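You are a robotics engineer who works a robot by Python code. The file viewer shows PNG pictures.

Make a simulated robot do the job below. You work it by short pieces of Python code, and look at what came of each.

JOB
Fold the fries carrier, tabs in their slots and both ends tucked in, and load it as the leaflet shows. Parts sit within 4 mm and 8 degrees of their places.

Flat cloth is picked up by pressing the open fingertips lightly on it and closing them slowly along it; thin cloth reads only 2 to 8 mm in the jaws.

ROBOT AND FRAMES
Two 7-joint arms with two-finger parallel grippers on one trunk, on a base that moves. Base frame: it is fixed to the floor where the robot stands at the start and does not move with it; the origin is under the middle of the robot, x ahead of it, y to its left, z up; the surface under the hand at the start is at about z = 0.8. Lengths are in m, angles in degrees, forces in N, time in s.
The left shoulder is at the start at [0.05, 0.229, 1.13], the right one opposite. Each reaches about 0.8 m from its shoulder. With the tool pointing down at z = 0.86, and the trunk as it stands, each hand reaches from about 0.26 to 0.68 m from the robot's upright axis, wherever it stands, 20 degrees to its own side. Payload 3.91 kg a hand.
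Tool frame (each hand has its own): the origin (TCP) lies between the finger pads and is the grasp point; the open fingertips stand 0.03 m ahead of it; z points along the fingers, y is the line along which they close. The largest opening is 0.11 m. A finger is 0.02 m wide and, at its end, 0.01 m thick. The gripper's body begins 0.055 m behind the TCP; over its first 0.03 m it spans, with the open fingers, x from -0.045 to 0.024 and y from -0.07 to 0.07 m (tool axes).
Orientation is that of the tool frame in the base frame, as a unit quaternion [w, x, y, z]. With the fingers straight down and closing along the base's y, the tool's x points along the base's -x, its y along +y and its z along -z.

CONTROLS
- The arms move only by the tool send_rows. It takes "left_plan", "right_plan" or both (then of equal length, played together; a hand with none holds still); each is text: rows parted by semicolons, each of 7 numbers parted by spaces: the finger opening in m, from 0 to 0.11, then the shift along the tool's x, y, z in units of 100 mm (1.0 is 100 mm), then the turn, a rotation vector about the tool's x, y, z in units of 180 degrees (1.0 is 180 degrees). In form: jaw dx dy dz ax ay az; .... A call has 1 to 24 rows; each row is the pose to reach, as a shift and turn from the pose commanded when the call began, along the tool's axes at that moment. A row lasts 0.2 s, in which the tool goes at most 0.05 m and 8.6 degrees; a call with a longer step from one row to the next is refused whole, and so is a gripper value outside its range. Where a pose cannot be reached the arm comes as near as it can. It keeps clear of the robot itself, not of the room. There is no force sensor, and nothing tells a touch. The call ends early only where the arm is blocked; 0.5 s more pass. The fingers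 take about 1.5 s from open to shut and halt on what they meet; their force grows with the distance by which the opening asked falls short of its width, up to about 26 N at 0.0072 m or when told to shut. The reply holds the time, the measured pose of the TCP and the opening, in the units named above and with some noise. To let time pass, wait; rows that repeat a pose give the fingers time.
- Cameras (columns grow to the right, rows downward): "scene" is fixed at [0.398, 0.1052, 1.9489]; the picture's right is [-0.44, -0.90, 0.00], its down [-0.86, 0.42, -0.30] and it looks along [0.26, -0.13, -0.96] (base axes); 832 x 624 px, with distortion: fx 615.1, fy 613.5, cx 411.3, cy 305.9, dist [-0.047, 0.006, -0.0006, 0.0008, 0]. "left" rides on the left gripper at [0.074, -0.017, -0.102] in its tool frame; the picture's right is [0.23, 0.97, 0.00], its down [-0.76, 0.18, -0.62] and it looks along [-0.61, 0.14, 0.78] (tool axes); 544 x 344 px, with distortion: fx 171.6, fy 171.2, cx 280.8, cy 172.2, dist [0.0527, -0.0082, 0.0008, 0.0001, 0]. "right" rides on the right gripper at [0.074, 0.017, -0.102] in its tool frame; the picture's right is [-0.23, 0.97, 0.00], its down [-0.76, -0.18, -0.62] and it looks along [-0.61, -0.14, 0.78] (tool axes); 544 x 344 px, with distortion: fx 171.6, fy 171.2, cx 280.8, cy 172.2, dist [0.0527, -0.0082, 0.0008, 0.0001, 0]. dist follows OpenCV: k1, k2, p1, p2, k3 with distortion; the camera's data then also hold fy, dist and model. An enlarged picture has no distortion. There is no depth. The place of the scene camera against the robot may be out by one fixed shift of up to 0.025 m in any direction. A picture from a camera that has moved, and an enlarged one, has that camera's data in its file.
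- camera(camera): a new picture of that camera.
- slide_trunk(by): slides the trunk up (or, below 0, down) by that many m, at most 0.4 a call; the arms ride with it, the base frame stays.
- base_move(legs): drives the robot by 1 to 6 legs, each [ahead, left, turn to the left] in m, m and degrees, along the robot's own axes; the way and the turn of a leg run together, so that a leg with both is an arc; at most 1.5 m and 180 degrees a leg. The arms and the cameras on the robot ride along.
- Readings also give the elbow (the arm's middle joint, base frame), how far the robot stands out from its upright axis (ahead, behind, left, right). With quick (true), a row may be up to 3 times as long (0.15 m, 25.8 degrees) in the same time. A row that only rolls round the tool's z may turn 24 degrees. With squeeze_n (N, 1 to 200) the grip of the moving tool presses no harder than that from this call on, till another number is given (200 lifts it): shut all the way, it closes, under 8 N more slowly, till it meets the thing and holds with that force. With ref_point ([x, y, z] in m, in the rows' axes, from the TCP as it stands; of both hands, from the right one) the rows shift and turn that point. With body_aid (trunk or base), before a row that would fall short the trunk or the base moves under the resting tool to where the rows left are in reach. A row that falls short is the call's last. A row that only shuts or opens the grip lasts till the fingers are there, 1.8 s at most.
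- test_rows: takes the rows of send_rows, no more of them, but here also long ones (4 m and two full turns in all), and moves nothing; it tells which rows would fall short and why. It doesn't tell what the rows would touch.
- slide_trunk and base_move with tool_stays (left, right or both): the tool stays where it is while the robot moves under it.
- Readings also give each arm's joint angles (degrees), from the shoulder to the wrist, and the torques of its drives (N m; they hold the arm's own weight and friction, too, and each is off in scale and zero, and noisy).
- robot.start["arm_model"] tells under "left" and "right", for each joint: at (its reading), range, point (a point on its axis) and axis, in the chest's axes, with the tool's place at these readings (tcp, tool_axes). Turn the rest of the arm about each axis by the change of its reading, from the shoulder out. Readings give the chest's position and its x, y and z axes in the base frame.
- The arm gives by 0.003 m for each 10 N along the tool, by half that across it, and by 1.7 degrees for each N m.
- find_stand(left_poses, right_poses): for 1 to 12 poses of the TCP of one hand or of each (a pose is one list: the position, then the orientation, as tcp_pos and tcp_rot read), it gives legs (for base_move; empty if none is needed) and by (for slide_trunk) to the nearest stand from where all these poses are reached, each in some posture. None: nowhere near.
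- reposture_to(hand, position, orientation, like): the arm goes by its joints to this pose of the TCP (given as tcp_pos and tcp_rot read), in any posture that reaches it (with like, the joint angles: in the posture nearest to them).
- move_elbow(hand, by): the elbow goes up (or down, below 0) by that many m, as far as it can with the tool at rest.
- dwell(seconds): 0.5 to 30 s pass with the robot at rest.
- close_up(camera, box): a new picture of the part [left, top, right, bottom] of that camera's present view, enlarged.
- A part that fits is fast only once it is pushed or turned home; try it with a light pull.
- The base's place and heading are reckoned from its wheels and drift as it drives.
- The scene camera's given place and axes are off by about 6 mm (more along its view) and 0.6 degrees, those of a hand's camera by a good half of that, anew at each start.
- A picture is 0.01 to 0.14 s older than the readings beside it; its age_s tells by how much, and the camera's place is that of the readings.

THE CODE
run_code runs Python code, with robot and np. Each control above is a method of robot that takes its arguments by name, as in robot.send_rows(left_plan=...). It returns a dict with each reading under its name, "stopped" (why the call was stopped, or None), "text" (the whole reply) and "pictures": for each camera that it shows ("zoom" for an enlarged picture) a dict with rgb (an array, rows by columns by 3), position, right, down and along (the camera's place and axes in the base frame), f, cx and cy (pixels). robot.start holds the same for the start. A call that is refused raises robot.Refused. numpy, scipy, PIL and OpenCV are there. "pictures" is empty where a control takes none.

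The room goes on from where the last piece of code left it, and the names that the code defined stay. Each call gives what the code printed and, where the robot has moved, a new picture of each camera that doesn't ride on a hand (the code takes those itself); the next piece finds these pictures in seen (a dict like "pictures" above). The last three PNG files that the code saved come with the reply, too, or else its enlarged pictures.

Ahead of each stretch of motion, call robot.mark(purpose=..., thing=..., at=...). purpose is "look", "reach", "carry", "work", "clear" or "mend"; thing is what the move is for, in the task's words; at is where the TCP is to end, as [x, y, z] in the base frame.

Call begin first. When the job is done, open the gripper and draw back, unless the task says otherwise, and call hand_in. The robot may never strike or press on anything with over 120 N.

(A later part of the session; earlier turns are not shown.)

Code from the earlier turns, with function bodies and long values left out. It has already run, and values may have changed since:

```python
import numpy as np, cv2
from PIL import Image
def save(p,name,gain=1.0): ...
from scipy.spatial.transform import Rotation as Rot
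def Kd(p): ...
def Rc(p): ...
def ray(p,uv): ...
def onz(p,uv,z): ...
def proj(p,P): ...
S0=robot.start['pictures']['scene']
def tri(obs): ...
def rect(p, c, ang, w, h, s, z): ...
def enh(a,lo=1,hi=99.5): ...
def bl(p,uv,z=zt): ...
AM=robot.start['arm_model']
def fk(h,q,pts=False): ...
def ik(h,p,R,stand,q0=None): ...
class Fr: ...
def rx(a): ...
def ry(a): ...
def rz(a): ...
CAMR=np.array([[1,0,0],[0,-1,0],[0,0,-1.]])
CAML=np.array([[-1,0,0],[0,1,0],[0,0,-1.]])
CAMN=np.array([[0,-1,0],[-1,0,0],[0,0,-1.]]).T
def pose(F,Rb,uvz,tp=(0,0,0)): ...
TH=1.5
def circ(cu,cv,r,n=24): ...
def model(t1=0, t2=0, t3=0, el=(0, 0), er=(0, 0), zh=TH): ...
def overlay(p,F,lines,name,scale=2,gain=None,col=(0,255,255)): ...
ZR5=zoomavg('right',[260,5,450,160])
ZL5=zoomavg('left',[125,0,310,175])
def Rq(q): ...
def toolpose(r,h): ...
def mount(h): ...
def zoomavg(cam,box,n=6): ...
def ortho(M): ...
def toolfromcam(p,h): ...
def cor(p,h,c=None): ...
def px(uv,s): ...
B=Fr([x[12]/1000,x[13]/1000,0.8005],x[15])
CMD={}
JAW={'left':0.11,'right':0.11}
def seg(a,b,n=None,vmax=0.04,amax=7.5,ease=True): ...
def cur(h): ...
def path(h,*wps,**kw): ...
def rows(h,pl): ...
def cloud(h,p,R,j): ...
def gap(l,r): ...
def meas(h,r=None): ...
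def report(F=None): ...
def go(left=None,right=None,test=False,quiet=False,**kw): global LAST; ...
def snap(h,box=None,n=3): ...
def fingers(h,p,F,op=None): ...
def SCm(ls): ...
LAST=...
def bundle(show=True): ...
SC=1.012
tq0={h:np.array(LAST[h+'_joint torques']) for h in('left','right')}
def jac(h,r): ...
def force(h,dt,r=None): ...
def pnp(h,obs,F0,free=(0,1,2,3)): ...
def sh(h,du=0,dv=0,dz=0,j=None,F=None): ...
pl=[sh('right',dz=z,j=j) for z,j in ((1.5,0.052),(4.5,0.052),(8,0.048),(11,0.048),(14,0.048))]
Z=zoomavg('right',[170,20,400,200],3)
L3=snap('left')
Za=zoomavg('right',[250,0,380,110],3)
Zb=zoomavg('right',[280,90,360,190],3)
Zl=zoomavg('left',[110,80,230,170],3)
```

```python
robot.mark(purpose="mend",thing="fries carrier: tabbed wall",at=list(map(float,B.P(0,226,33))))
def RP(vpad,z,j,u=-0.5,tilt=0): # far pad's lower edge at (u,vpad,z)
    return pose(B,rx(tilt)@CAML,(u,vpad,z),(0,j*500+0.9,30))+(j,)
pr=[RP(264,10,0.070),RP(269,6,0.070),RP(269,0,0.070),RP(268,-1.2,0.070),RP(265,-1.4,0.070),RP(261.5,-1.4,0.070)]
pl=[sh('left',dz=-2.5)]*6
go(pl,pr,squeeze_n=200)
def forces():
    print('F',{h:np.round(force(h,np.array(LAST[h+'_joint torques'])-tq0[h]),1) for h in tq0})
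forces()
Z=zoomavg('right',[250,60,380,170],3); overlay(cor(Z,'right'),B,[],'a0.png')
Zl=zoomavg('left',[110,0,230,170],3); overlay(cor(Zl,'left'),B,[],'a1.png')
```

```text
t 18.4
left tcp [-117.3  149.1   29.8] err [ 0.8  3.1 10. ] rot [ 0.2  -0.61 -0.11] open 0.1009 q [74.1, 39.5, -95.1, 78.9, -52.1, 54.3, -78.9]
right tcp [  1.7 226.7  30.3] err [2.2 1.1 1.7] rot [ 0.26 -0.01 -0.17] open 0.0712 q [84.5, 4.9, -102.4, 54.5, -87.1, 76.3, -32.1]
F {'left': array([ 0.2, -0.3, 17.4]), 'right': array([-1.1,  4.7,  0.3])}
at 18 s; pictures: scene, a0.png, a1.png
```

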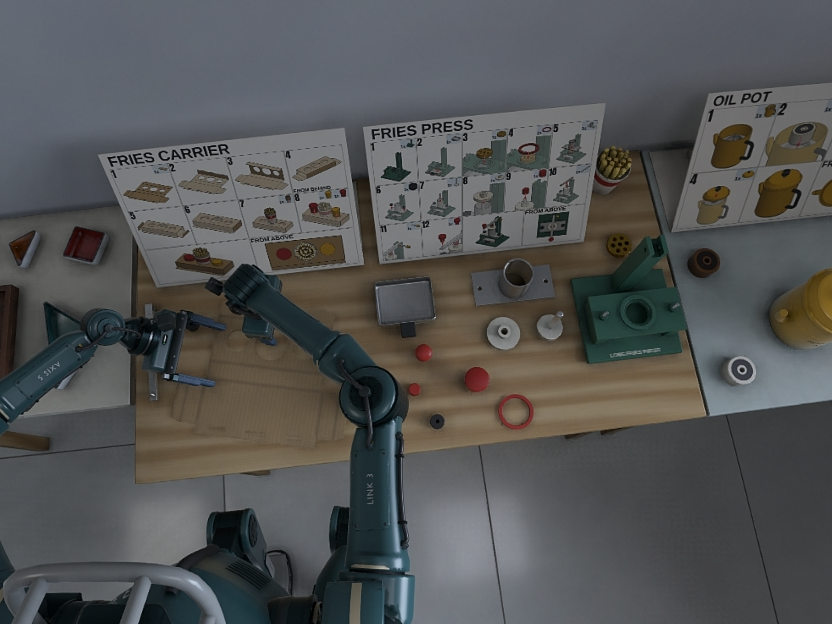

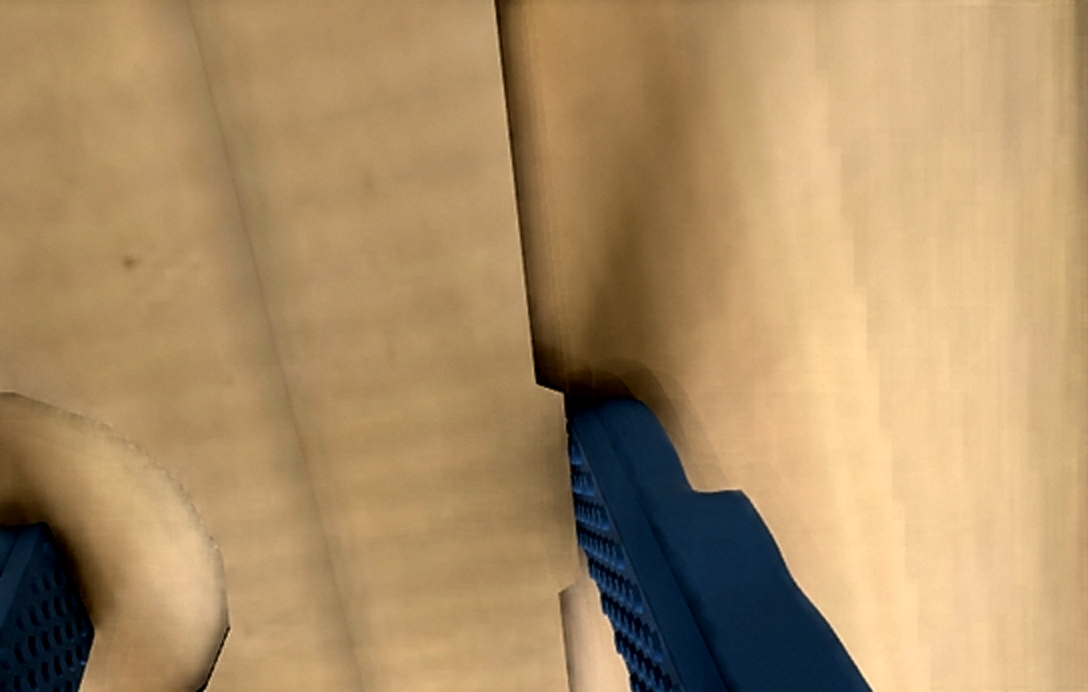

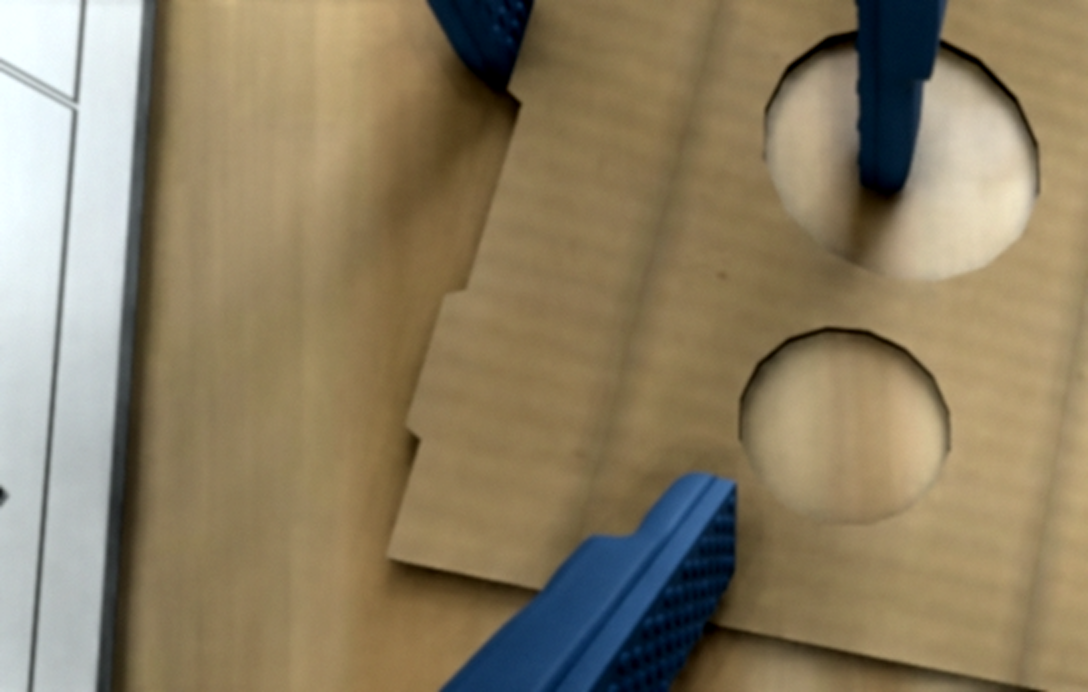

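```python
Zl0=Zl
go(right=[RP(258.5,-1.4,0.070),RP(258.4,0.5,0.070),RP(258.2,3,0.070)]); forces()
Z=zoomavg('right',[250,60,380,170],3); overlay(cor(Z,'right'),B,[],'a0.png')
Zl=zoomavg('left',[110,0,230,170],3); overlay(cor(Zl,'left'),B,[],'a1.png')
```

```text
t 20.0
left tcp [-117.5  148.8   29.8] err [ 0.7  2.8 10. ] rot [ 0.07 -0.83 -0.1 ] open 0.1009 q [74.1, 39.5, -95.1, 79.0, -52.1, 54.1, -78.8]
right tcp [  0.9 222.2  32.3] err [ 1.4 -0.1 -0.7] rot [-0.1   0.06 -0.07] open 0.0703 q [84.8, 5.4, -102.4, 56.0, -87.1, 76.6, -31.3]
F {'left': array([ 1.3,  0.6, 15.8]), 'right': array([ 0.9, -0.1,  0.8])}
at 20 s; pictures: scene, a0.png, a1.png
```

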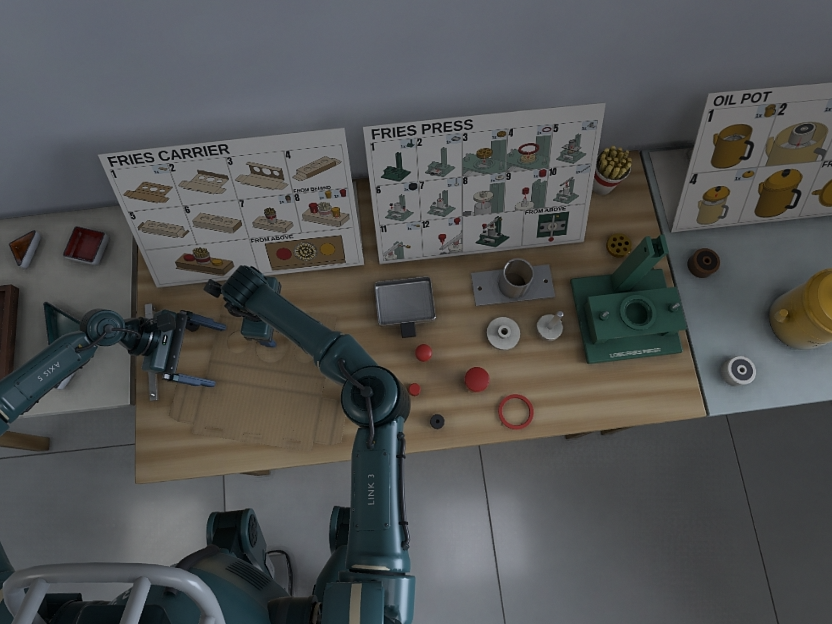

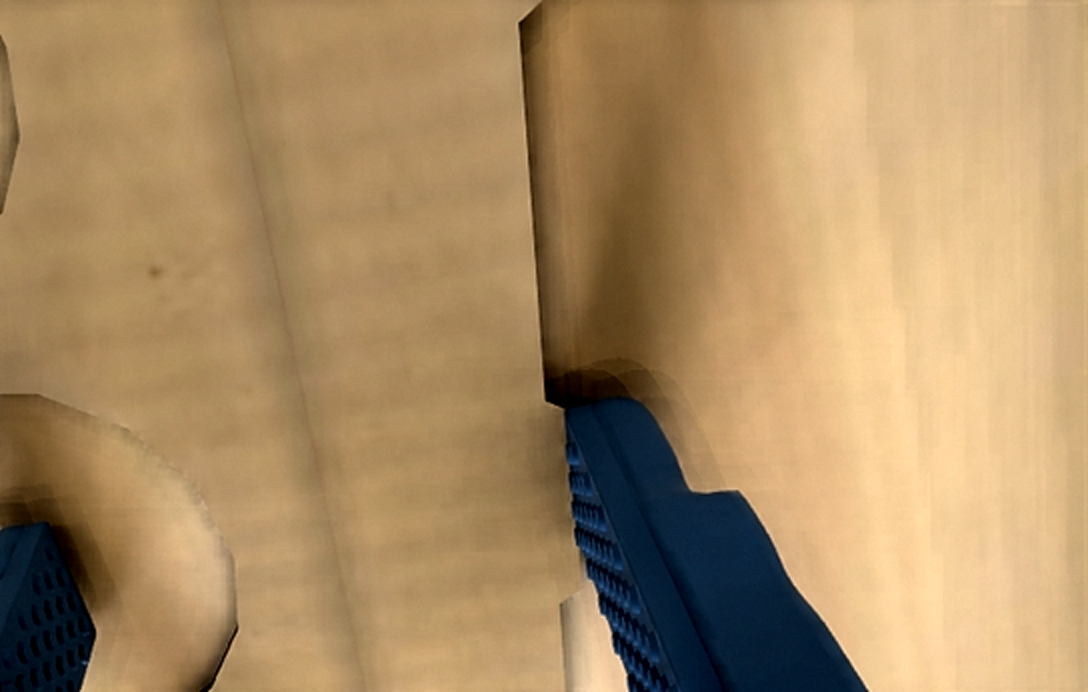

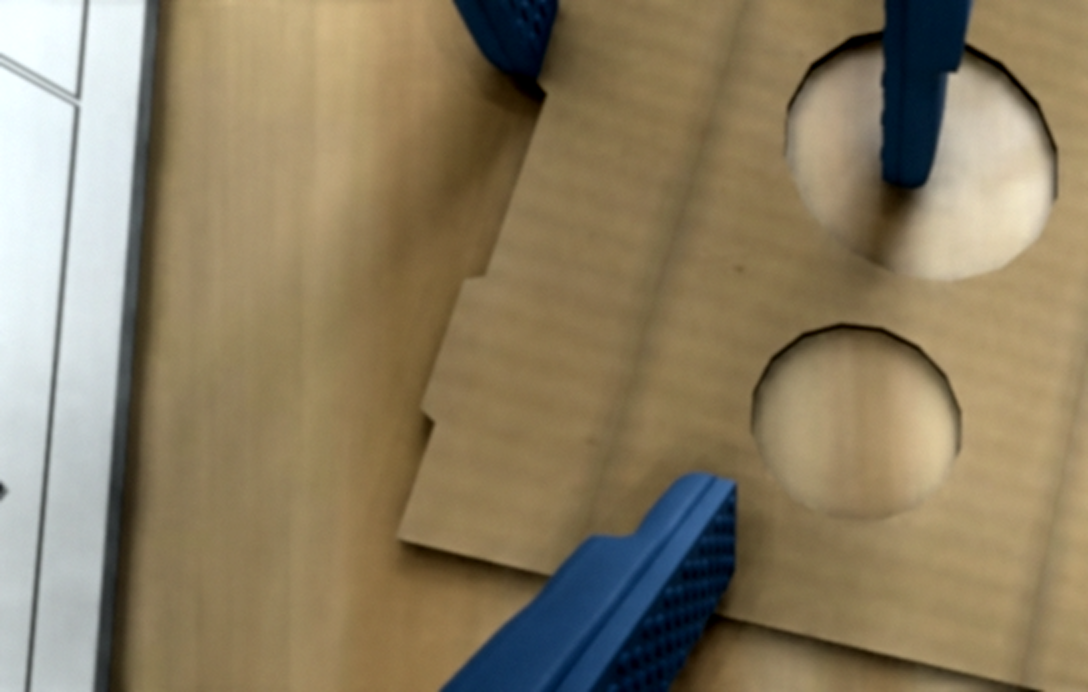

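```python
cR=lambda p:cor(p,'right'); cL=lambda p:cor(p,'left')
print('pin top',B.inv(tri([(cR(ZR5),px((1025,211),2)),(cL(ZL5),px((899,404),2))])[0]))
print('bar corner',B.inv(tri([(cR(ZR5),px((1024,177),2)),(cL(ZL5),px((917,384),2))])[0]))
print('nut top',B.inv(tri([(cR(ZR5),px((779,536),2)),(cL(ZL5),px((733,597),2))])[0]))
print('ypin top',B.inv(tri([(cR(ZR5),px((181,524),2)),(cL(ZL5),px((52,320),2))])[0]))
B0=Fr(B.o,B.ang)
# table edge from the scene picture, in the blank's first frame
Sx=lambda uv,z=0.8: np.r_[bl(S0,uv,z)*SC,0]
for n,uv,z in [('FL',(136,483),0.8),('F',(480,445.5),0.8),('FR',(705,417),0.8),('yellow',(374,402),0.848),('red',(477,379),0.848),('block',(351,367),0.83)]: print(n,Sx(uv,z))
r=robot.close_up(camera="scene",box=[120,400,400,500]); ZE=r['pictures']['zoom']; save(ZE,'a0.png',1.8)
Lw=snap('left'); overlay(cL(Lw),B,SCm(model()),'l.png',gain=1.4)
Zl2=zoomavg('left',[380,0,544,200],3); overlay(cL(Zl2),B,[],'a1.png')
```

```text
pin top [-196.5305   56.5627   35.5631]
bar corner [-204.821    47.5603   17.9552]
nut top [-157.5151  203.9409   16.7595]
ypin top [165.2301 150.1593  58.8262]
FL [-205.6384 -101.8072    0.    ]
F [418.2596  32.6876   0.    ]
FR [839.6564 126.3988   0.    ]
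yellow [216.8716  86.526    0.    ]
red [399.4364 147.5496   0.    ]
block [164.8548 149.8772   0.    ]
at 20 s; pictures: a0.png, l.png, a1.png
```

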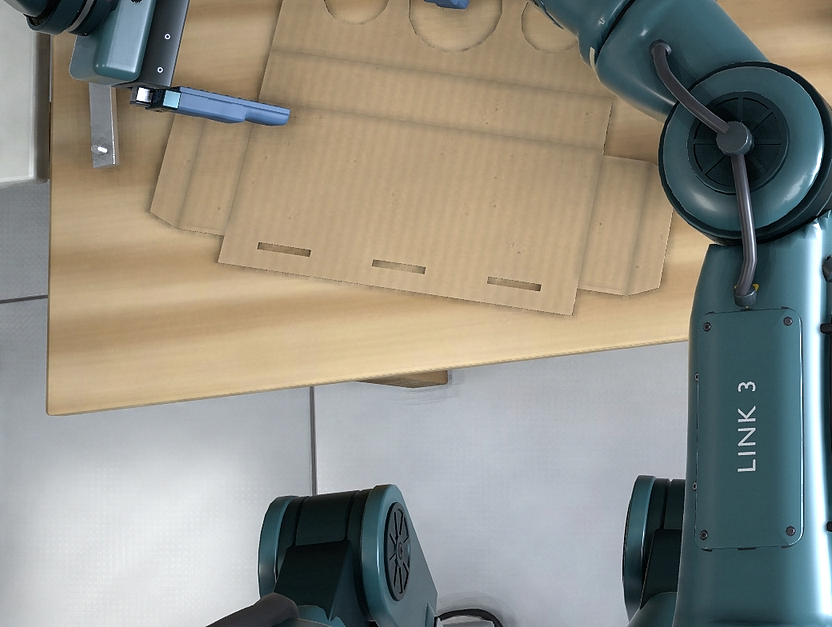

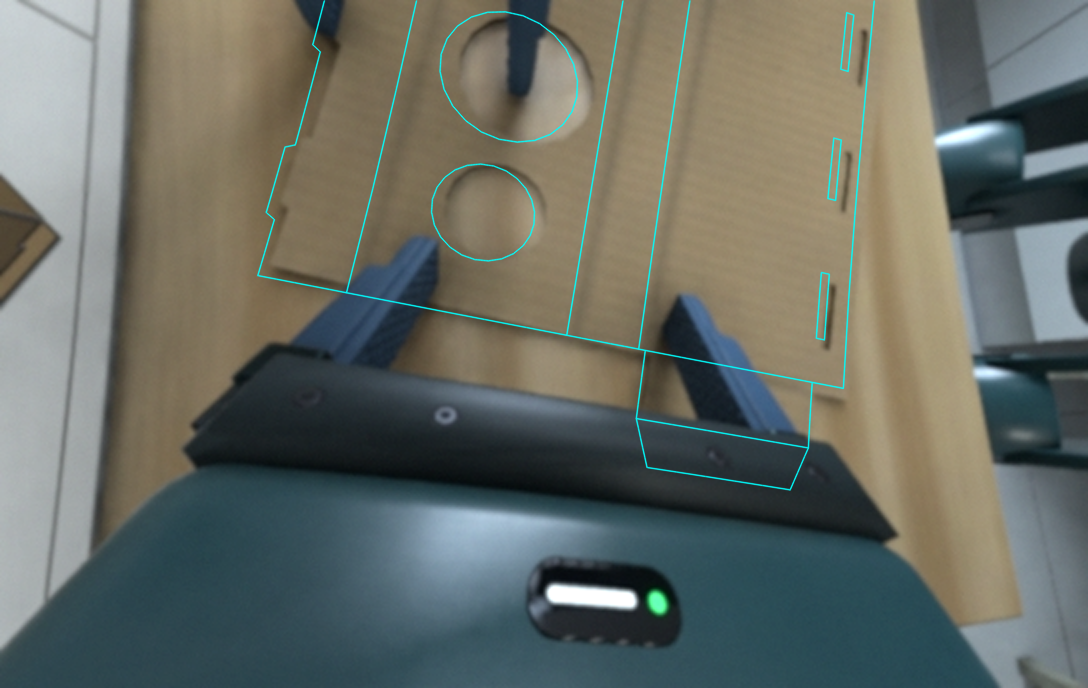

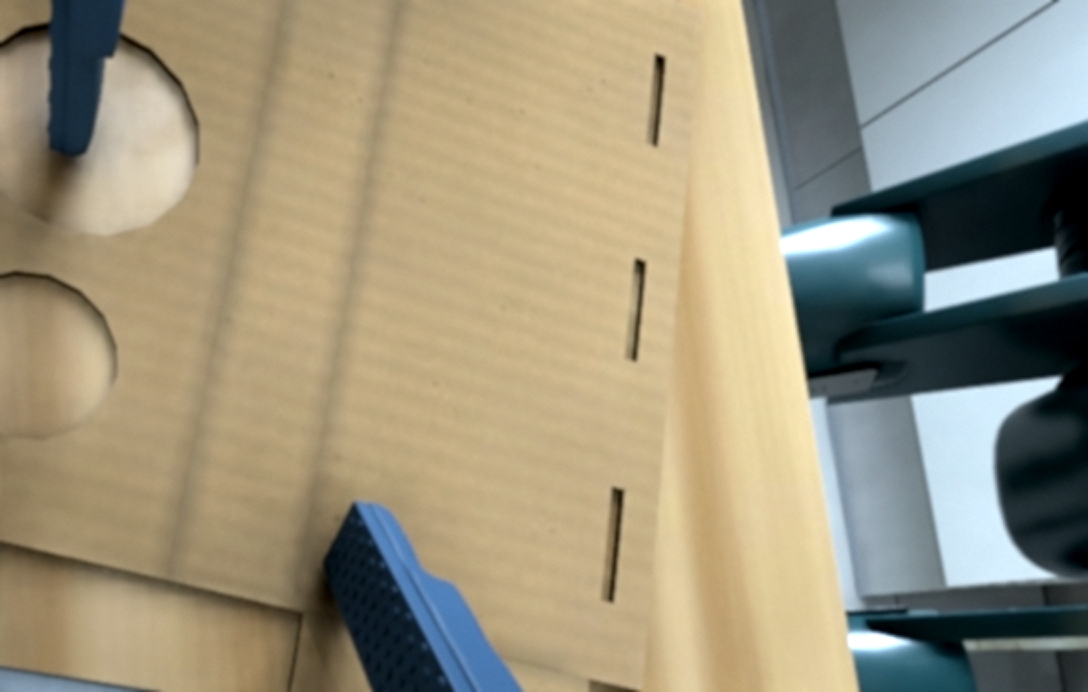

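```python
print(B0.inv(onz(cL(Zl2),[px((742,0),2),px((852,692),2)],0.7995)), B0.inv(onz(cL(Lw),[px((1019,613),2)],0.7995)))
for uv in [(50,414),(360,380),(688,341)]: print(bl(ZE,uv,0.8)*SC)
T=Fr(B0.P(-205.6+1.4*-1,-101.8-0.8,-0.6),B0.ang+12.17)
print('T',T.o,T.ang,'robot',T.inv([0.3346,0.4579,0.8]))
# blank now, from the scene camera
def sceneT(p,uv,z=TH):
    b=bl(p,uv,0.8+z/1000)*SC; return T.inv(B0.P(b[0]-1.4,b[1]-0.8,z-0.6))
Ea=sceneT(ZE,(219,262)); Da=sceneT(ZE,(573,315)); print(Ea,Da,np.degrees(np.arctan2(*(Da-Ea)[1::-1])))
B=Fr(T.P(*((Ea+Da)/2)[:2],0),T.ang+np.degrees(np.arctan2(*(Da-Ea)[1::-1])))
print('L tcp in blank',B.inv(meas('left')[0]), 'in T',T.inv(meas('left')[0]))
Lo=ry(-28)@CAMR
poses={'Ldrag':('left',pose(T,Lo,(125,115,2),(-10,0,30))),'Lpress':('left',pose(T,Lo,(135,-32,-5),(-10,0,30))),'Lhold':('left',pose(T,Lo,(125,95,2),(-10,0,30))),
 'R1':('right',pose(T,rx(-35)@CAML,(296,210,45),(0,0,30))),'R1b':('right',pose(T,CAML,(296,268,12),(0,0,30))),'R1c':('right',pose(T,rx(25)@CAML,(296,262,12),(0,0,30))),'R2':('right',pose(T,rx(45)@CAML,(296,230,75),(0,0,30))),'R3':('right',pose(T,rx(90)@CAML,(296,140,88),(0,0,30))),
 'R4':('right',pose(T,rx(-38)@CAMN,(268,162,32),(0,0,30))),'R5':('right',pose(T,rx(52)@CAMN,(268,105,22),(0,0,30)))}
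for stand in [(0.3346,0.4579,-23.9,1.125),(0.3346-0.047,0.4579+0.017,-23.9,1.125)]:
    print(stand); last={h:LAST[h+'_joint angles'] for h in('left','right')}
    for n,(h,(p,R)) in poses.items():
        q,e=ik(h,p,R,stand,last.get(h)); last[h]=q; print('  ',n,np.round(q),round(e,2))
```

```text
[[ 121.6846  -29.6908   -1.    ]
 [-108.5792  -78.9191   -1.    ]] [[-206.1527 -100.889    -1.    ]]
[-204.7276 -102.4144]
[-16.7992 -62.8452]
[183.9816 -18.6208]
T [0.6673 0.5579 0.7999] -19.505743669606886 robot [ 205.3194 -280.1958    0.1   ]
[106.0959  80.7422   1.5   ] [327.7187  23.0085   1.5   ] -14.601266289498458
L tcp in blank [-118.0587  150.0691   30.4   ] in T [140.4925 226.8593  30.4   ]
(0.3346, 0.4579, -23.9, 1.125)
   Ldrag [ 69.  53. -90. 117. -97.  55. -25.] 0.0
   Lpress [   2.   35.  -32.  141. -131.   93.  -28.] 9.17
   Lhold [  33.   46.  -48.  121. -111.   79.  -29.] 0.0
   R1 [  82.  -10. -105.   17.  -66.  111.  -67.] 0.02
   R1b [  85.   11. -100.   62.  -90.   78.  -42.] 0.0
   R1c [  83.   22. -102.   91. -122.   68.  -15.] 0.0
   R2 [  91.   26. -109.  114. -144.   74.    9.] 0.0
   R3 [ 103.  -10. -144.  125. -161.  112.   65.] 52.76
   R4 [ 138.  -20. -144.   99. -161.  -53.   26.] 235.57
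   R5 [ 102.   -3. -138.  129. -151.   87.  -32.] 0.0
(0.2876, 0.4749, -23.9, 1.125)
   Ldrag [ 73.  49. -91. 106. -90.  55. -33.] 0.0
   Lpress [  58.   56.  -87.  135. -115.   58.   -8.] 0.0
   Lhold [ 63.  50. -81. 110. -96.  61. -30.] 0.0
   R1 [ 82. -13. -94.   8. -79. 111. -72.] 39.74
   R1b [  81.  -16. -103.    5.  -80.   82.  -73.] 17.4
   R1c [  80.  -19. -131.    5.  -63.   63.  -67.] 97.06
   R2 [  92.   24. -110.  103. -141.   67.    4.] 0.0
   R3 [ 101.   -9. -144.  118. -161.  111.   63.] 49.78
   R4 [  87.  -10. -144.   18. -161. -112.   34.] 255.31
   R5 [ 101.    4. -136.  122. -153.   80.  -41.] 0.0
at 20 s; pictures: none, as the robot has not moved
```

```python
def ikall(h,p,R,stand,n=14,seed=0):
    rg=np.array(AM[h]['range']); rng=np.random.default_rng(seed); out=[]
    for i in range(n):
        q,e=ik(h,p,R,stand,rng.uniform(rg[:,0],rg[:,1]))
        out.append((round(e,1),np.round(q)))
    out.sort(key=lambda a:a[0]); return out
stand=(0.3346,0.4579,-23.9,1.125)
for n in ('R3','R4','R1'):
    h,(p,R)=poses[n]; print(n)
    for e,q in ikall(h,p,R,stand)[:6]: print('  ',e,q)
print(CAMN, np.linalg.det(CAMN))
```

```text
R3
   0.0 [ 29.  32. -85. 124. 122.  83.  -4.]
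   0.0 [-25.  -5. -30. 124. -72. -22. 143.]
   0.0 [  55.   28. -112.  124.  -45. -102. -169.]
   0.0 [  55.   28. -112.  124.  -45. -102. -169.]
   0.0 [-20.   3. -35. 124. 107.  31. -31.]
   0.0 [ 17.  30. -74. 124. 118.  74.  -9.]
R4
   0.0 [  87.   -3. -116.   42.  -49.  101. -144.]
   0.0 [  82.   -1. -103.   42.  -62.  105. -141.]
   0.0 [  80.   -1.  -97.   42.  112. -108.   40.]
   0.0 [  79.   -1.  -96.   42.  111. -108.   41.]
   37.2 [  78.  -20.  144.    5. -136. -112.   15.]
   37.2 [  78.  -20.  144.    5. -136. -112.   15.]
R1
   0.0 [  85.  -11. -121.   17.  -49.  109.  -68.]
   0.0 [  82.  -10. -105.   17.  -65.  111.  -67.]
   1.8 [ 83. -20. 144.   8.  41. 112. -78.]
   1.8 [ 83. -20. 142.   7.  43. 112. -78.]
   1.8 [  83.  -20.  142.    7. -137. -112.  102.]
   1.8 [  83.  -20.  142.    7. -137. -112.  102.]
[[ 0. -1.  0.]
 [-1.  0.  0.]
 [ 0.  0. -1.]] 1.0
at 20 s; pictures: none, as the robot has not moved
```

```python
for z in (1.04,1.06,1.08): print(z,sceneT(S0,(100,154),(z-0.8)*1000),sceneT(S0,(345,128),(z-0.8)*1000))
print(sceneT(S0,(159,287),0),sceneT(S0,(363,264),0))
B1=Fr(T.P(243,-32,0),T.ang)
def LP(F,u,v,z,lean,j): return pose(F,ry(-lean)@CAMR,(u,v,z),(-10,0,30))+(j,)
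Rw=pose(B1,rx(-30)@CAML,(75,32+237,97),(0,0,30))+(0.060,)
pr=path('right',sh('right',dz=22)+(2,),Rw+(8,))
pl=path('left',LP(B,-104,149,12,40,0.1)+(2,),LP(B,-104,120,14,24,0.1)+(3,),LP(B,-104,66,9,12,0.1)+(3,),LP(B,-104,64,-1.5,12,0.1)+(2,),ease=False)
go(pl,pr,test=True)
def lowest(h,pl,F,box):
    m=1e9
    for p in pl:
        c=F.inv(cloud(h,*p)); k=(c[:,0]>box[0])&(c[:,0]<box[1])&(c[:,1]>box[2])&(c[:,1]<box[3])
        if k.any(): m=min(m,c[k,2].min())
    return m
print('over pin',lowest('left',pl,B0,(-210,-185,45,70)))
```

```text
1.04 [ 30.4006 541.5064 240.    ] [455.2665 542.4327 240.    ]
1.06 [ 40.8366 527.9713 260.    ] [456.2736 528.8606 260.    ]
1.08 [ 51.1736 514.4576 280.    ] [457.302  515.3874 280.    ]
[ 40.7763 379.8377   0.    ] [454.4423 383.0759   0.    ]
rows 10 hand gap 0.03 2
every row is in reach
over pin 86.85768361004553
at 20 s; pictures: scene
```

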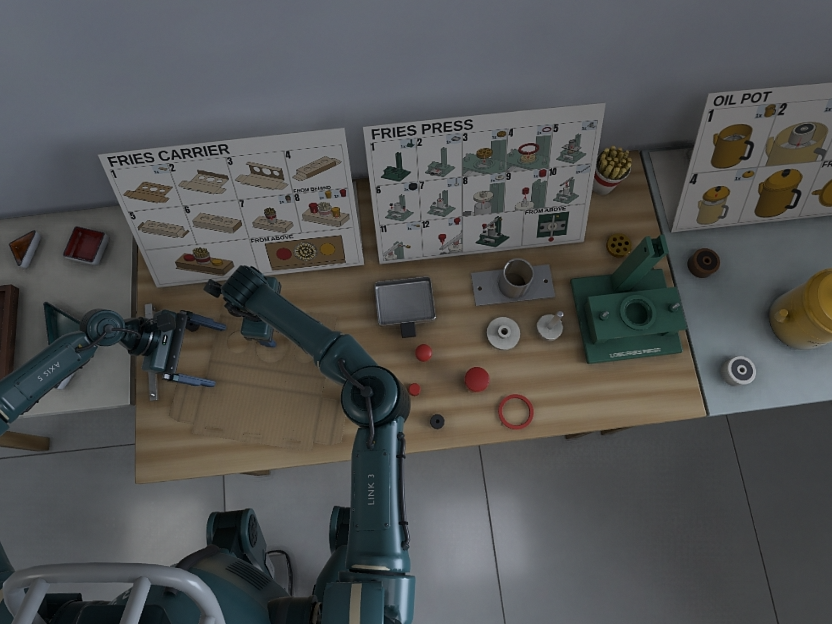

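```python
robot.mark(purpose="reach",thing="fries carrier",at=list(map(float,pl[-1][0])))
go(pl,pr); forces()
Lw=snap('left'); overlay(cL(Lw),B,SCm(model()),'l.png',gain=1.4)
```

```text
t 23.1
left tcp [-100.5   65.2   34. ] err [-0.   1.2  4.1] rot [0.06 0.13 0.13] open 0.1008 q [93.8, 35.1, -115.5, 106.4, -86.9, 56.5, -32.0]
right tcp [ 47.6 220.6 120.5] err [ 0.2  1.4 -2.5] rot [ 0.07  0.36 -0.14] open 0.06 q [86.9, -5.4, -96.2, 20.5, -73.8, 112.7, -66.5]
F {'left': array([-3. , -2.2, 12.6]), 'right': array([-2.6,  1.2, -1.7])}
at 23 s; pictures: scene, l.png
```

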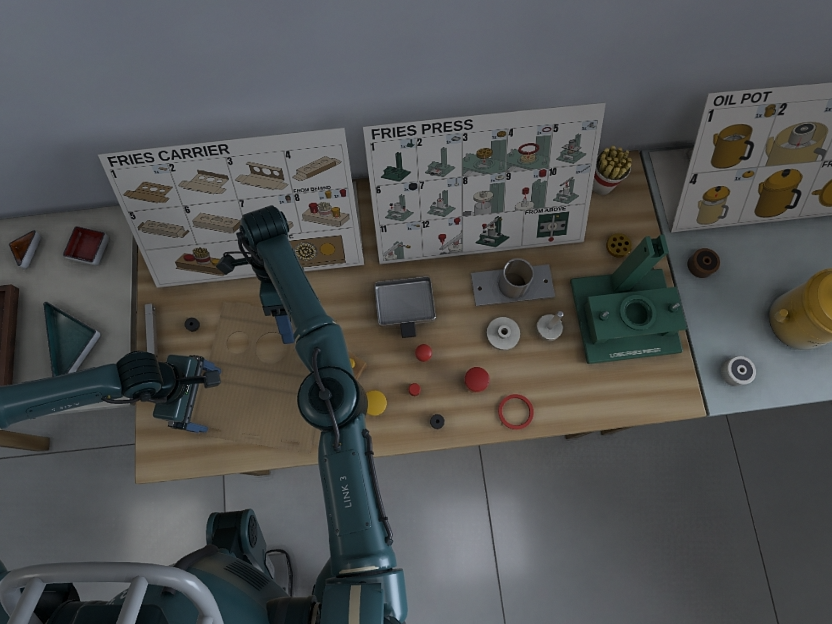

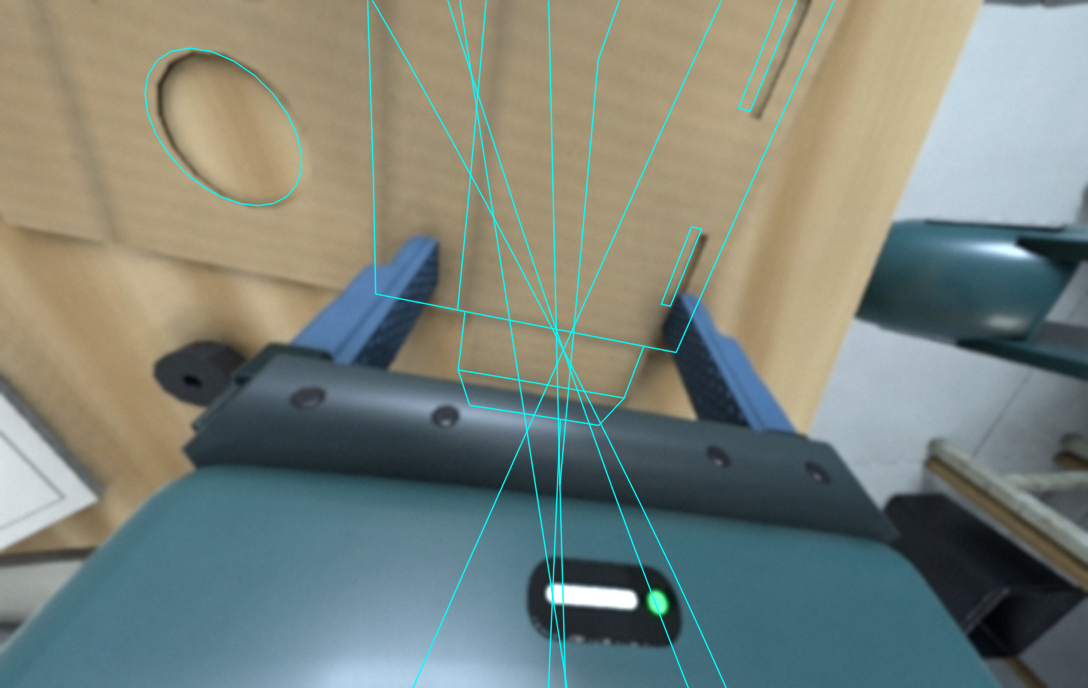

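```python
_proj=proj
def overlay(p,F,lines,name,scale=2,gain=None,col=(0,255,255)):
    a=enh(p['rgb']) if gain is None else np.clip(p['rgb']*gain,0,255).astype(np.uint8)
    a=cv2.resize(a,None,fx=scale,fy=scale,interpolation=cv2.INTER_CUBIC)
    for pl in lines:
        pl=np.array(pl,float)
        pp=np.concatenate([np.linspace(pl[i],pl[i+1],12) for i in range(len(pl)-1)])
        W=F.o+pp@F.M.T/1000; q=(W-p['position'])@Rc(p).T
        ok=(q[:,2]>0.005)&(np.hypot(q[:,0],q[:,1])<2.1*q[:,2])
        uv=(proj(p,W)+0.5)*scale-0.5
        for i in range(len(uv)-1):
            if ok[i] and ok[i+1]: cv2.line(a,tuple(np.round(uv[i]*16).astype(int)),tuple(np.round(uv[i+1]*16).astype(int)),col,1,cv2.LINE_AA,4)
    Image.fromarray(a).save(name)
B1=Fr(T.P(243,-33,0),T.ang)
n=9; w=np.ones(n); w[0]=w[-1]=0.4; w[1]=w[-2]=0.8; s=np.cumsum(w)/w.sum()
pl=[LP(Fr(B.o+(B1.o-B.o)*k,B.ang+(B1.ang-B.ang)*k),-104,64,-1.5,12,0.1) for k in s]
go(pl,test=True)
robot.mark(purpose="work",thing="fries carrier",at=list(map(float,pl[-1][0])))
go(pl)
Lw=snap('left'); overlay(cL(Lw),B1,SCm(model()),'l.png',gain=1.4)
Rw_=snap('right'); overlay(cR(Rw_),B1,SCm(model()),'r.png',gain=1.4)
```

```text
rows 9 hand gap 0.104 0
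every row is in reach
t 25.4
left tcp [-66.8 -36.9  31.4] err [-0.1  2.   1.5] rot [ 0.97  0.06 -0.04] open 0.1011 q [92.1, 36.8, -118.9, 129.5, -111.0, 56.1, 11.8]
right tcp [ 47.4 220.2 120. ] err [-0.   1.1 -3. ] rot [-0.08  0.29 -0.14] open 0.06 q [86.0, -5.6, -95.4, 20.0, -75.1, 112.3, -66.8]
at 25 s; pictures: scene, l.png, r.png
```

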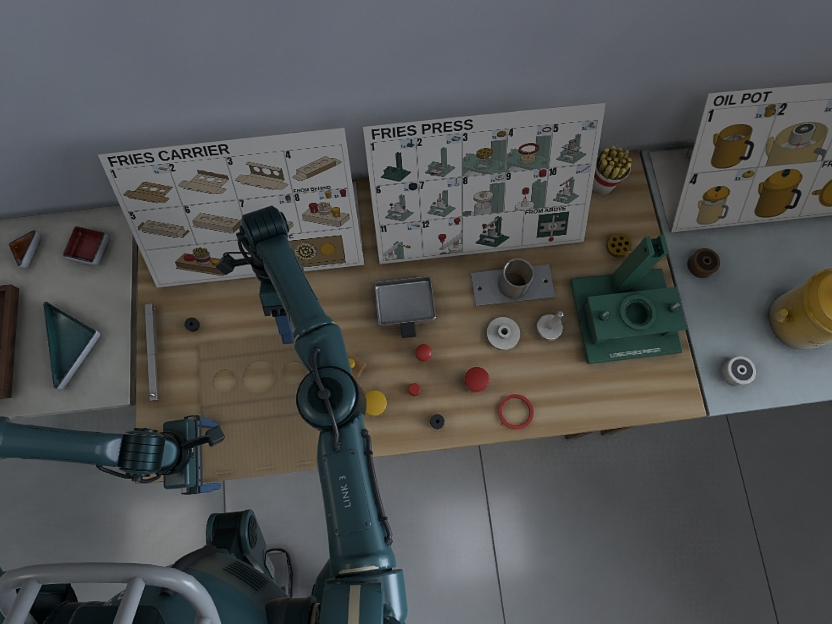

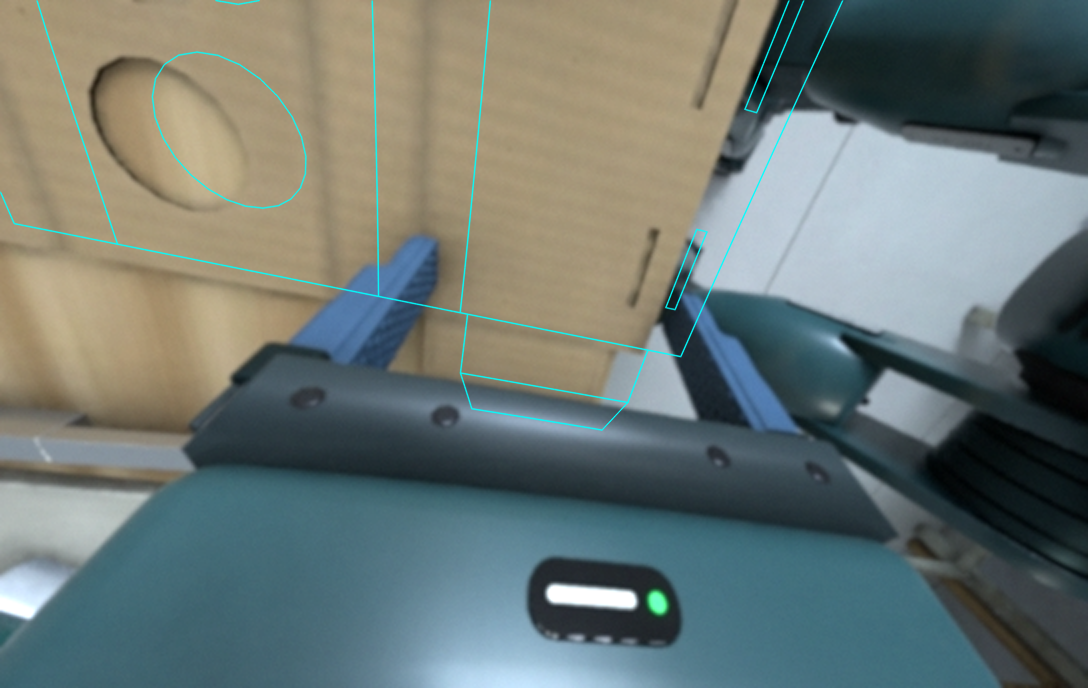

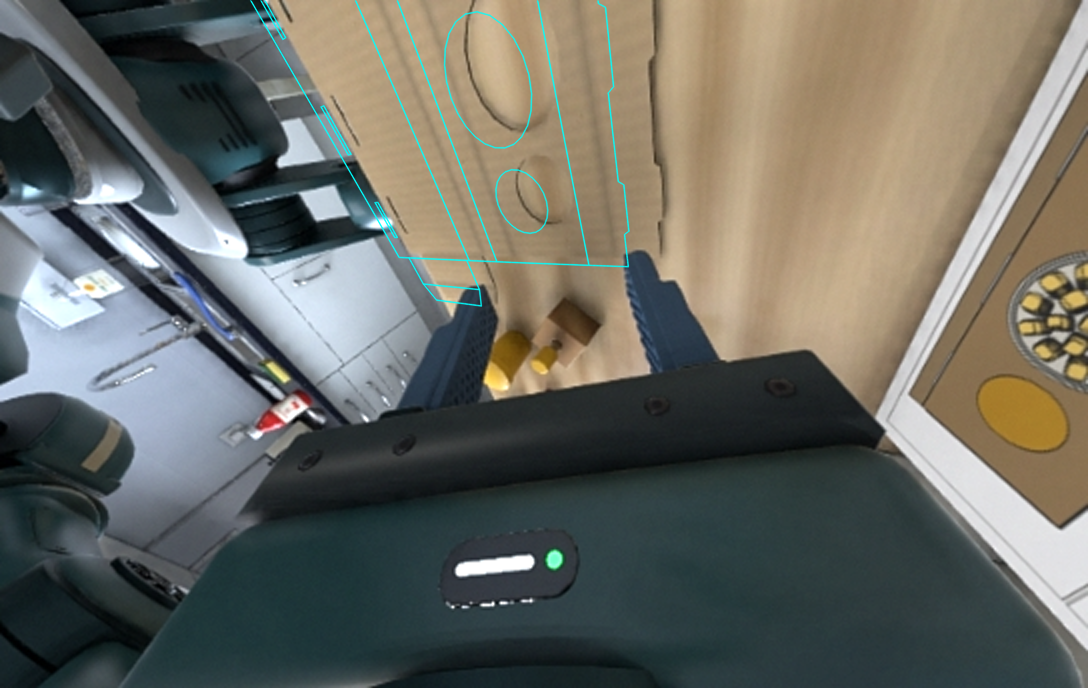

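```python
ZE=zoomavg('scene',[185,335,325,490],3); overlay(ZE,T,[],'a0.png',scale=1)
```

```text
at 25 s; pictures: a0.png
```

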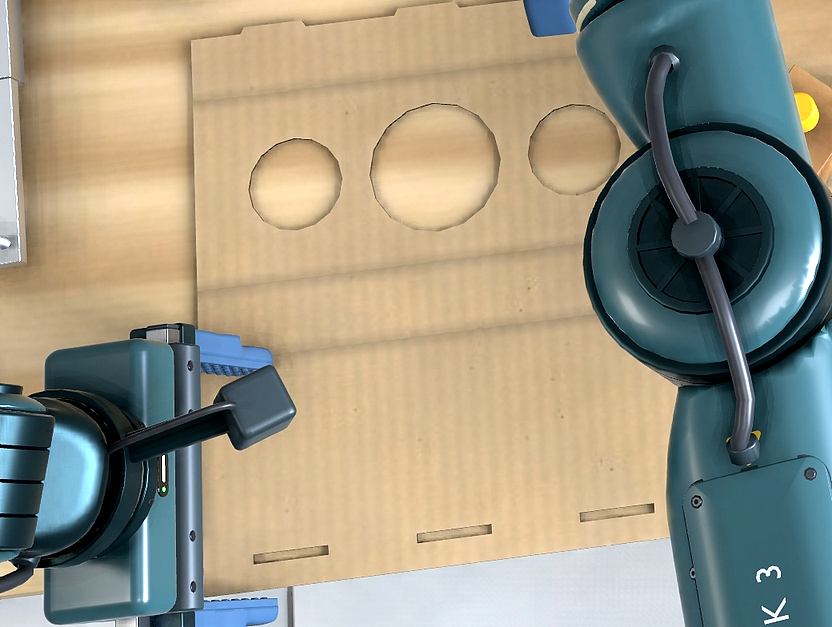

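```python
def fitscene(p,obs):
    A=np.array([sceneT(p,uv,b[2] if len(b)>2 else TH)[:2] for uv,b in obs]); M=np.array([b[:2] for uv,b in obs])*SC
    a,m=A-A.mean(0),M-M.mean(0); th=np.arctan2((m[:,0]*a[:,1]-m[:,1]*a[:,0]).sum(),(m*a).sum())
    R=np.array([[np.cos(th),-np.sin(th)],[np.sin(th),np.cos(th)]]); o=A.mean(0)-R@M.mean(0)
    print('origin in T',o,'angle',np.degrees(th),'res',np.round(np.abs(A-(M@R.T+o)).max(),1))
    return Fr(T.P(*o,0),T.ang+np.degrees(th))
B=fitscene(ZE,[((191,41),(-113,259.3)),((254,555),(-91,16)),((329,555),(-57,11.6)),((417,534),(-17,16)),((492,534),(17,11.6)),((654,513),(91,11.6))])
print(B.inv(meas('left')[0]))
```

```text
origin in T [238.8831 -10.8786] angle 0.8707661534999 res 0.6
[-95.2278  45.292   31.4   ]
at 25 s; pictures: none, as the robot has not moved
```

```python
B1=Fr(T.P(240,-35.5,0),T.ang)
pl=[LP(B,-104,50,9,12,0.1),LP(B,-104,75,9,12,0.1),LP(B,-104,96,7,12,0.1),LP(B,-104,98,-3,12,0.1),LP(B,-104,98,-3,12,0.1)]
pl+=[LP(Fr(B.o+(B1.o-B.o)*k,B.ang+(B1.ang-B.ang)*k),-104,98,-3,12,0.1) for k in (0.2,0.5,0.8,1.0)]
pl+=[LP(B1,-104,98,7,12,0.1),LP(B1,-104,80,8,12,0.1),LP(B1,-104,63,7,12,0.1),LP(B1,-104,62,2.5,12,0.1)]
robot.mark(purpose="work",thing="fries carrier",at=list(map(float,pl[-1][0])))
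go(pl)
Lw=snap('left'); overlay(cL(Lw),B1,SCm(model()),'l.png',gain=1.4)
ZE=zoomavg('scene',[185,345,325,500],3); overlay(ZE,T,[],'a0.png',scale=1)
```

```text
t 28.3
left tcp [-99.1  38.9  35.5] err [-0.3  0.   1.6] rot [ 0.1  -0.01 -0.13] open 0.1005 q [91.9, 37.6, -118.4, 130.6, -110.1, 56.9, 11.3]
right tcp [ 83.2 262.8 120.5] err [ 0.1  1.2 -2.5] rot [ 0.03  0.15 -0.09] open 0.06 q [86.1, -5.5, -95.3, 20.3, -75.0, 112.3, -66.7]
at 28 s; pictures: scene, l.png, a0.png
```

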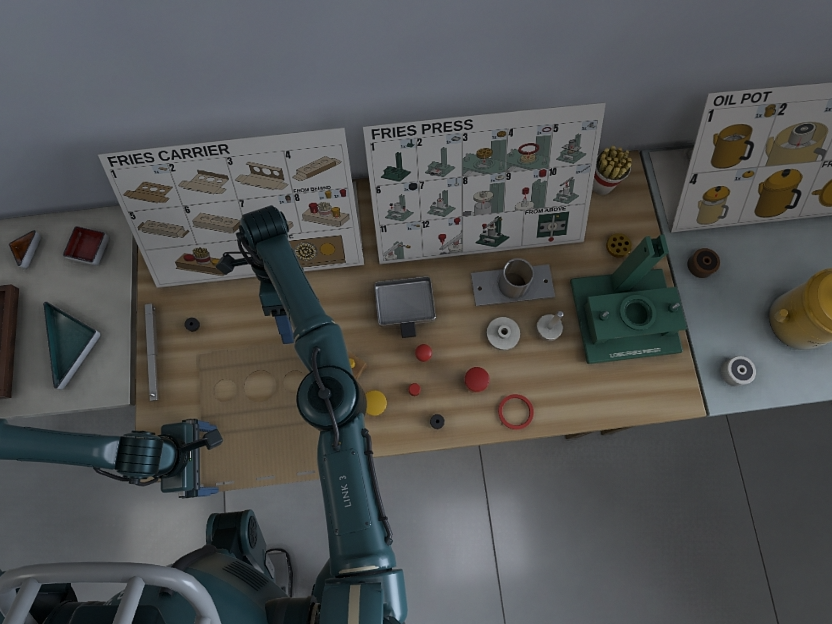

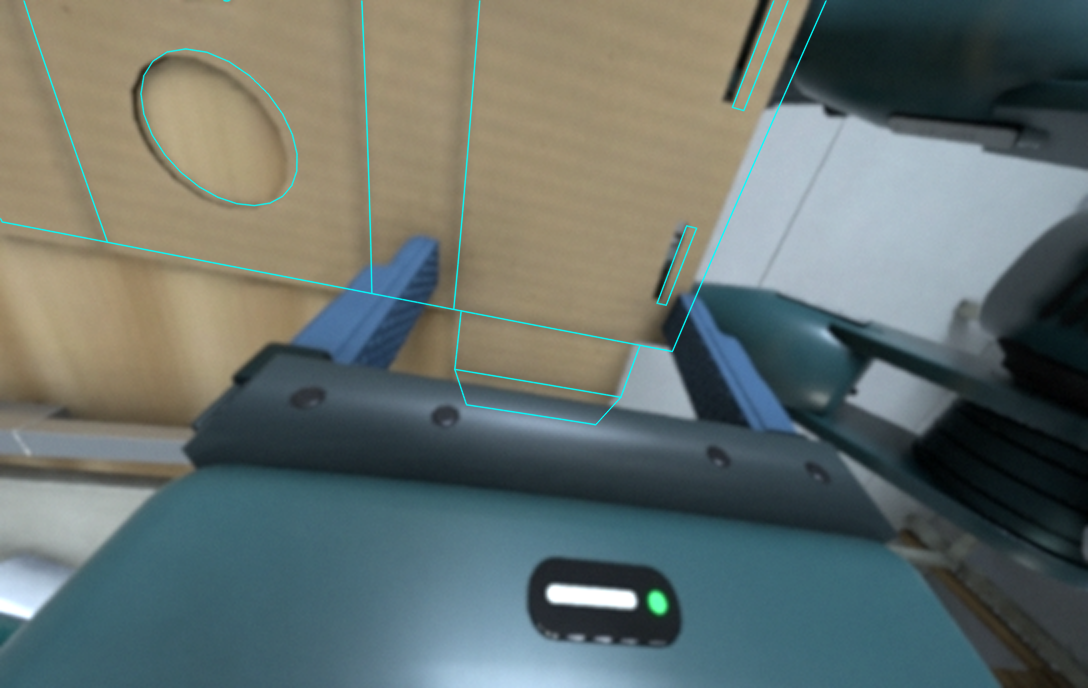

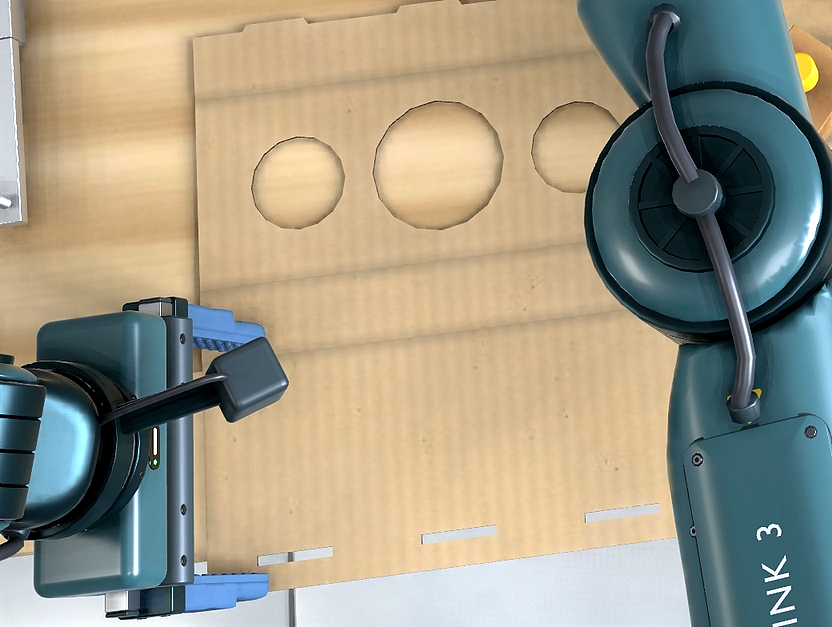

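```python
B=fitscene(ZE,[((193,39),(-113,259.3)),((258,556),(-91,16)),((333,557),(-57,11.6)),((421,535),(-17,16)),((496,535),(17,11.6)),((659,513),(91,11.6))])
def rotabout(ps,F,piv,ang,axis='x'):
    Rr=F.M@Rot.from_euler(axis,ang,degrees=True).as_matrix()@F.M.T; c=F.P(*piv)
    return (c+Rr@(ps[0]-c),Rr@ps[1])+tuple(ps[2:])
L0p=LP(B1,-104,65,-0.5,12,0.1)
pl=[L0p]+[rotabout(L0p,T,(0,0,0),a) for a in (3,8,13,16)]
go(pl,test=True)
robot.mark(purpose="work",thing="fries carrier",at=list(map(float,pl[-1][0])))
go(pl)
class Tilt:
    def __init__(s,F,piv,ang,F2):
        Rr=F.M@rx(ang)@F.M.T; c=F.P(*piv); s.o=c+Rr@(F2.o-c); s.M=Rr@F2.M
    P=Fr.P; inv=Fr.inv
Bt=Tilt(T,(0,0,0),16,B)
Lw=snap('left'); overlay(cL(Lw),Bt,SCm(model()),'l.png',gain=1.4)
Rw_=snap('right'); overlay(cR(Rw_),Bt,SCm(model()),'r.png',gain=1.4)
```

```text
origin in T [240.1277 -29.5499] angle 1.0247801803379546 res 0.7
rows 5 hand gap 0.166 0
every row is in reach
t 29.7
left tcp [-99.1  50.9  40.4] err [ 0.5 -0.3  2.5] rot [-0.18  0.1  -0.07] open 0.1005 q [90.0, 35.2, -120.7, 139.8, -135.1, 66.9, 28.9]
right tcp [ 83.1 279.5 122.4] err [ 0.2 -0.6 -0.6] rot [ 0.09  0.38 -0.22] open 0.06 q [86.1, -5.4, -95.3, 20.4, -75.0, 112.4, -66.6]
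at 30 s; pictures: scene, l.png, r.png
```

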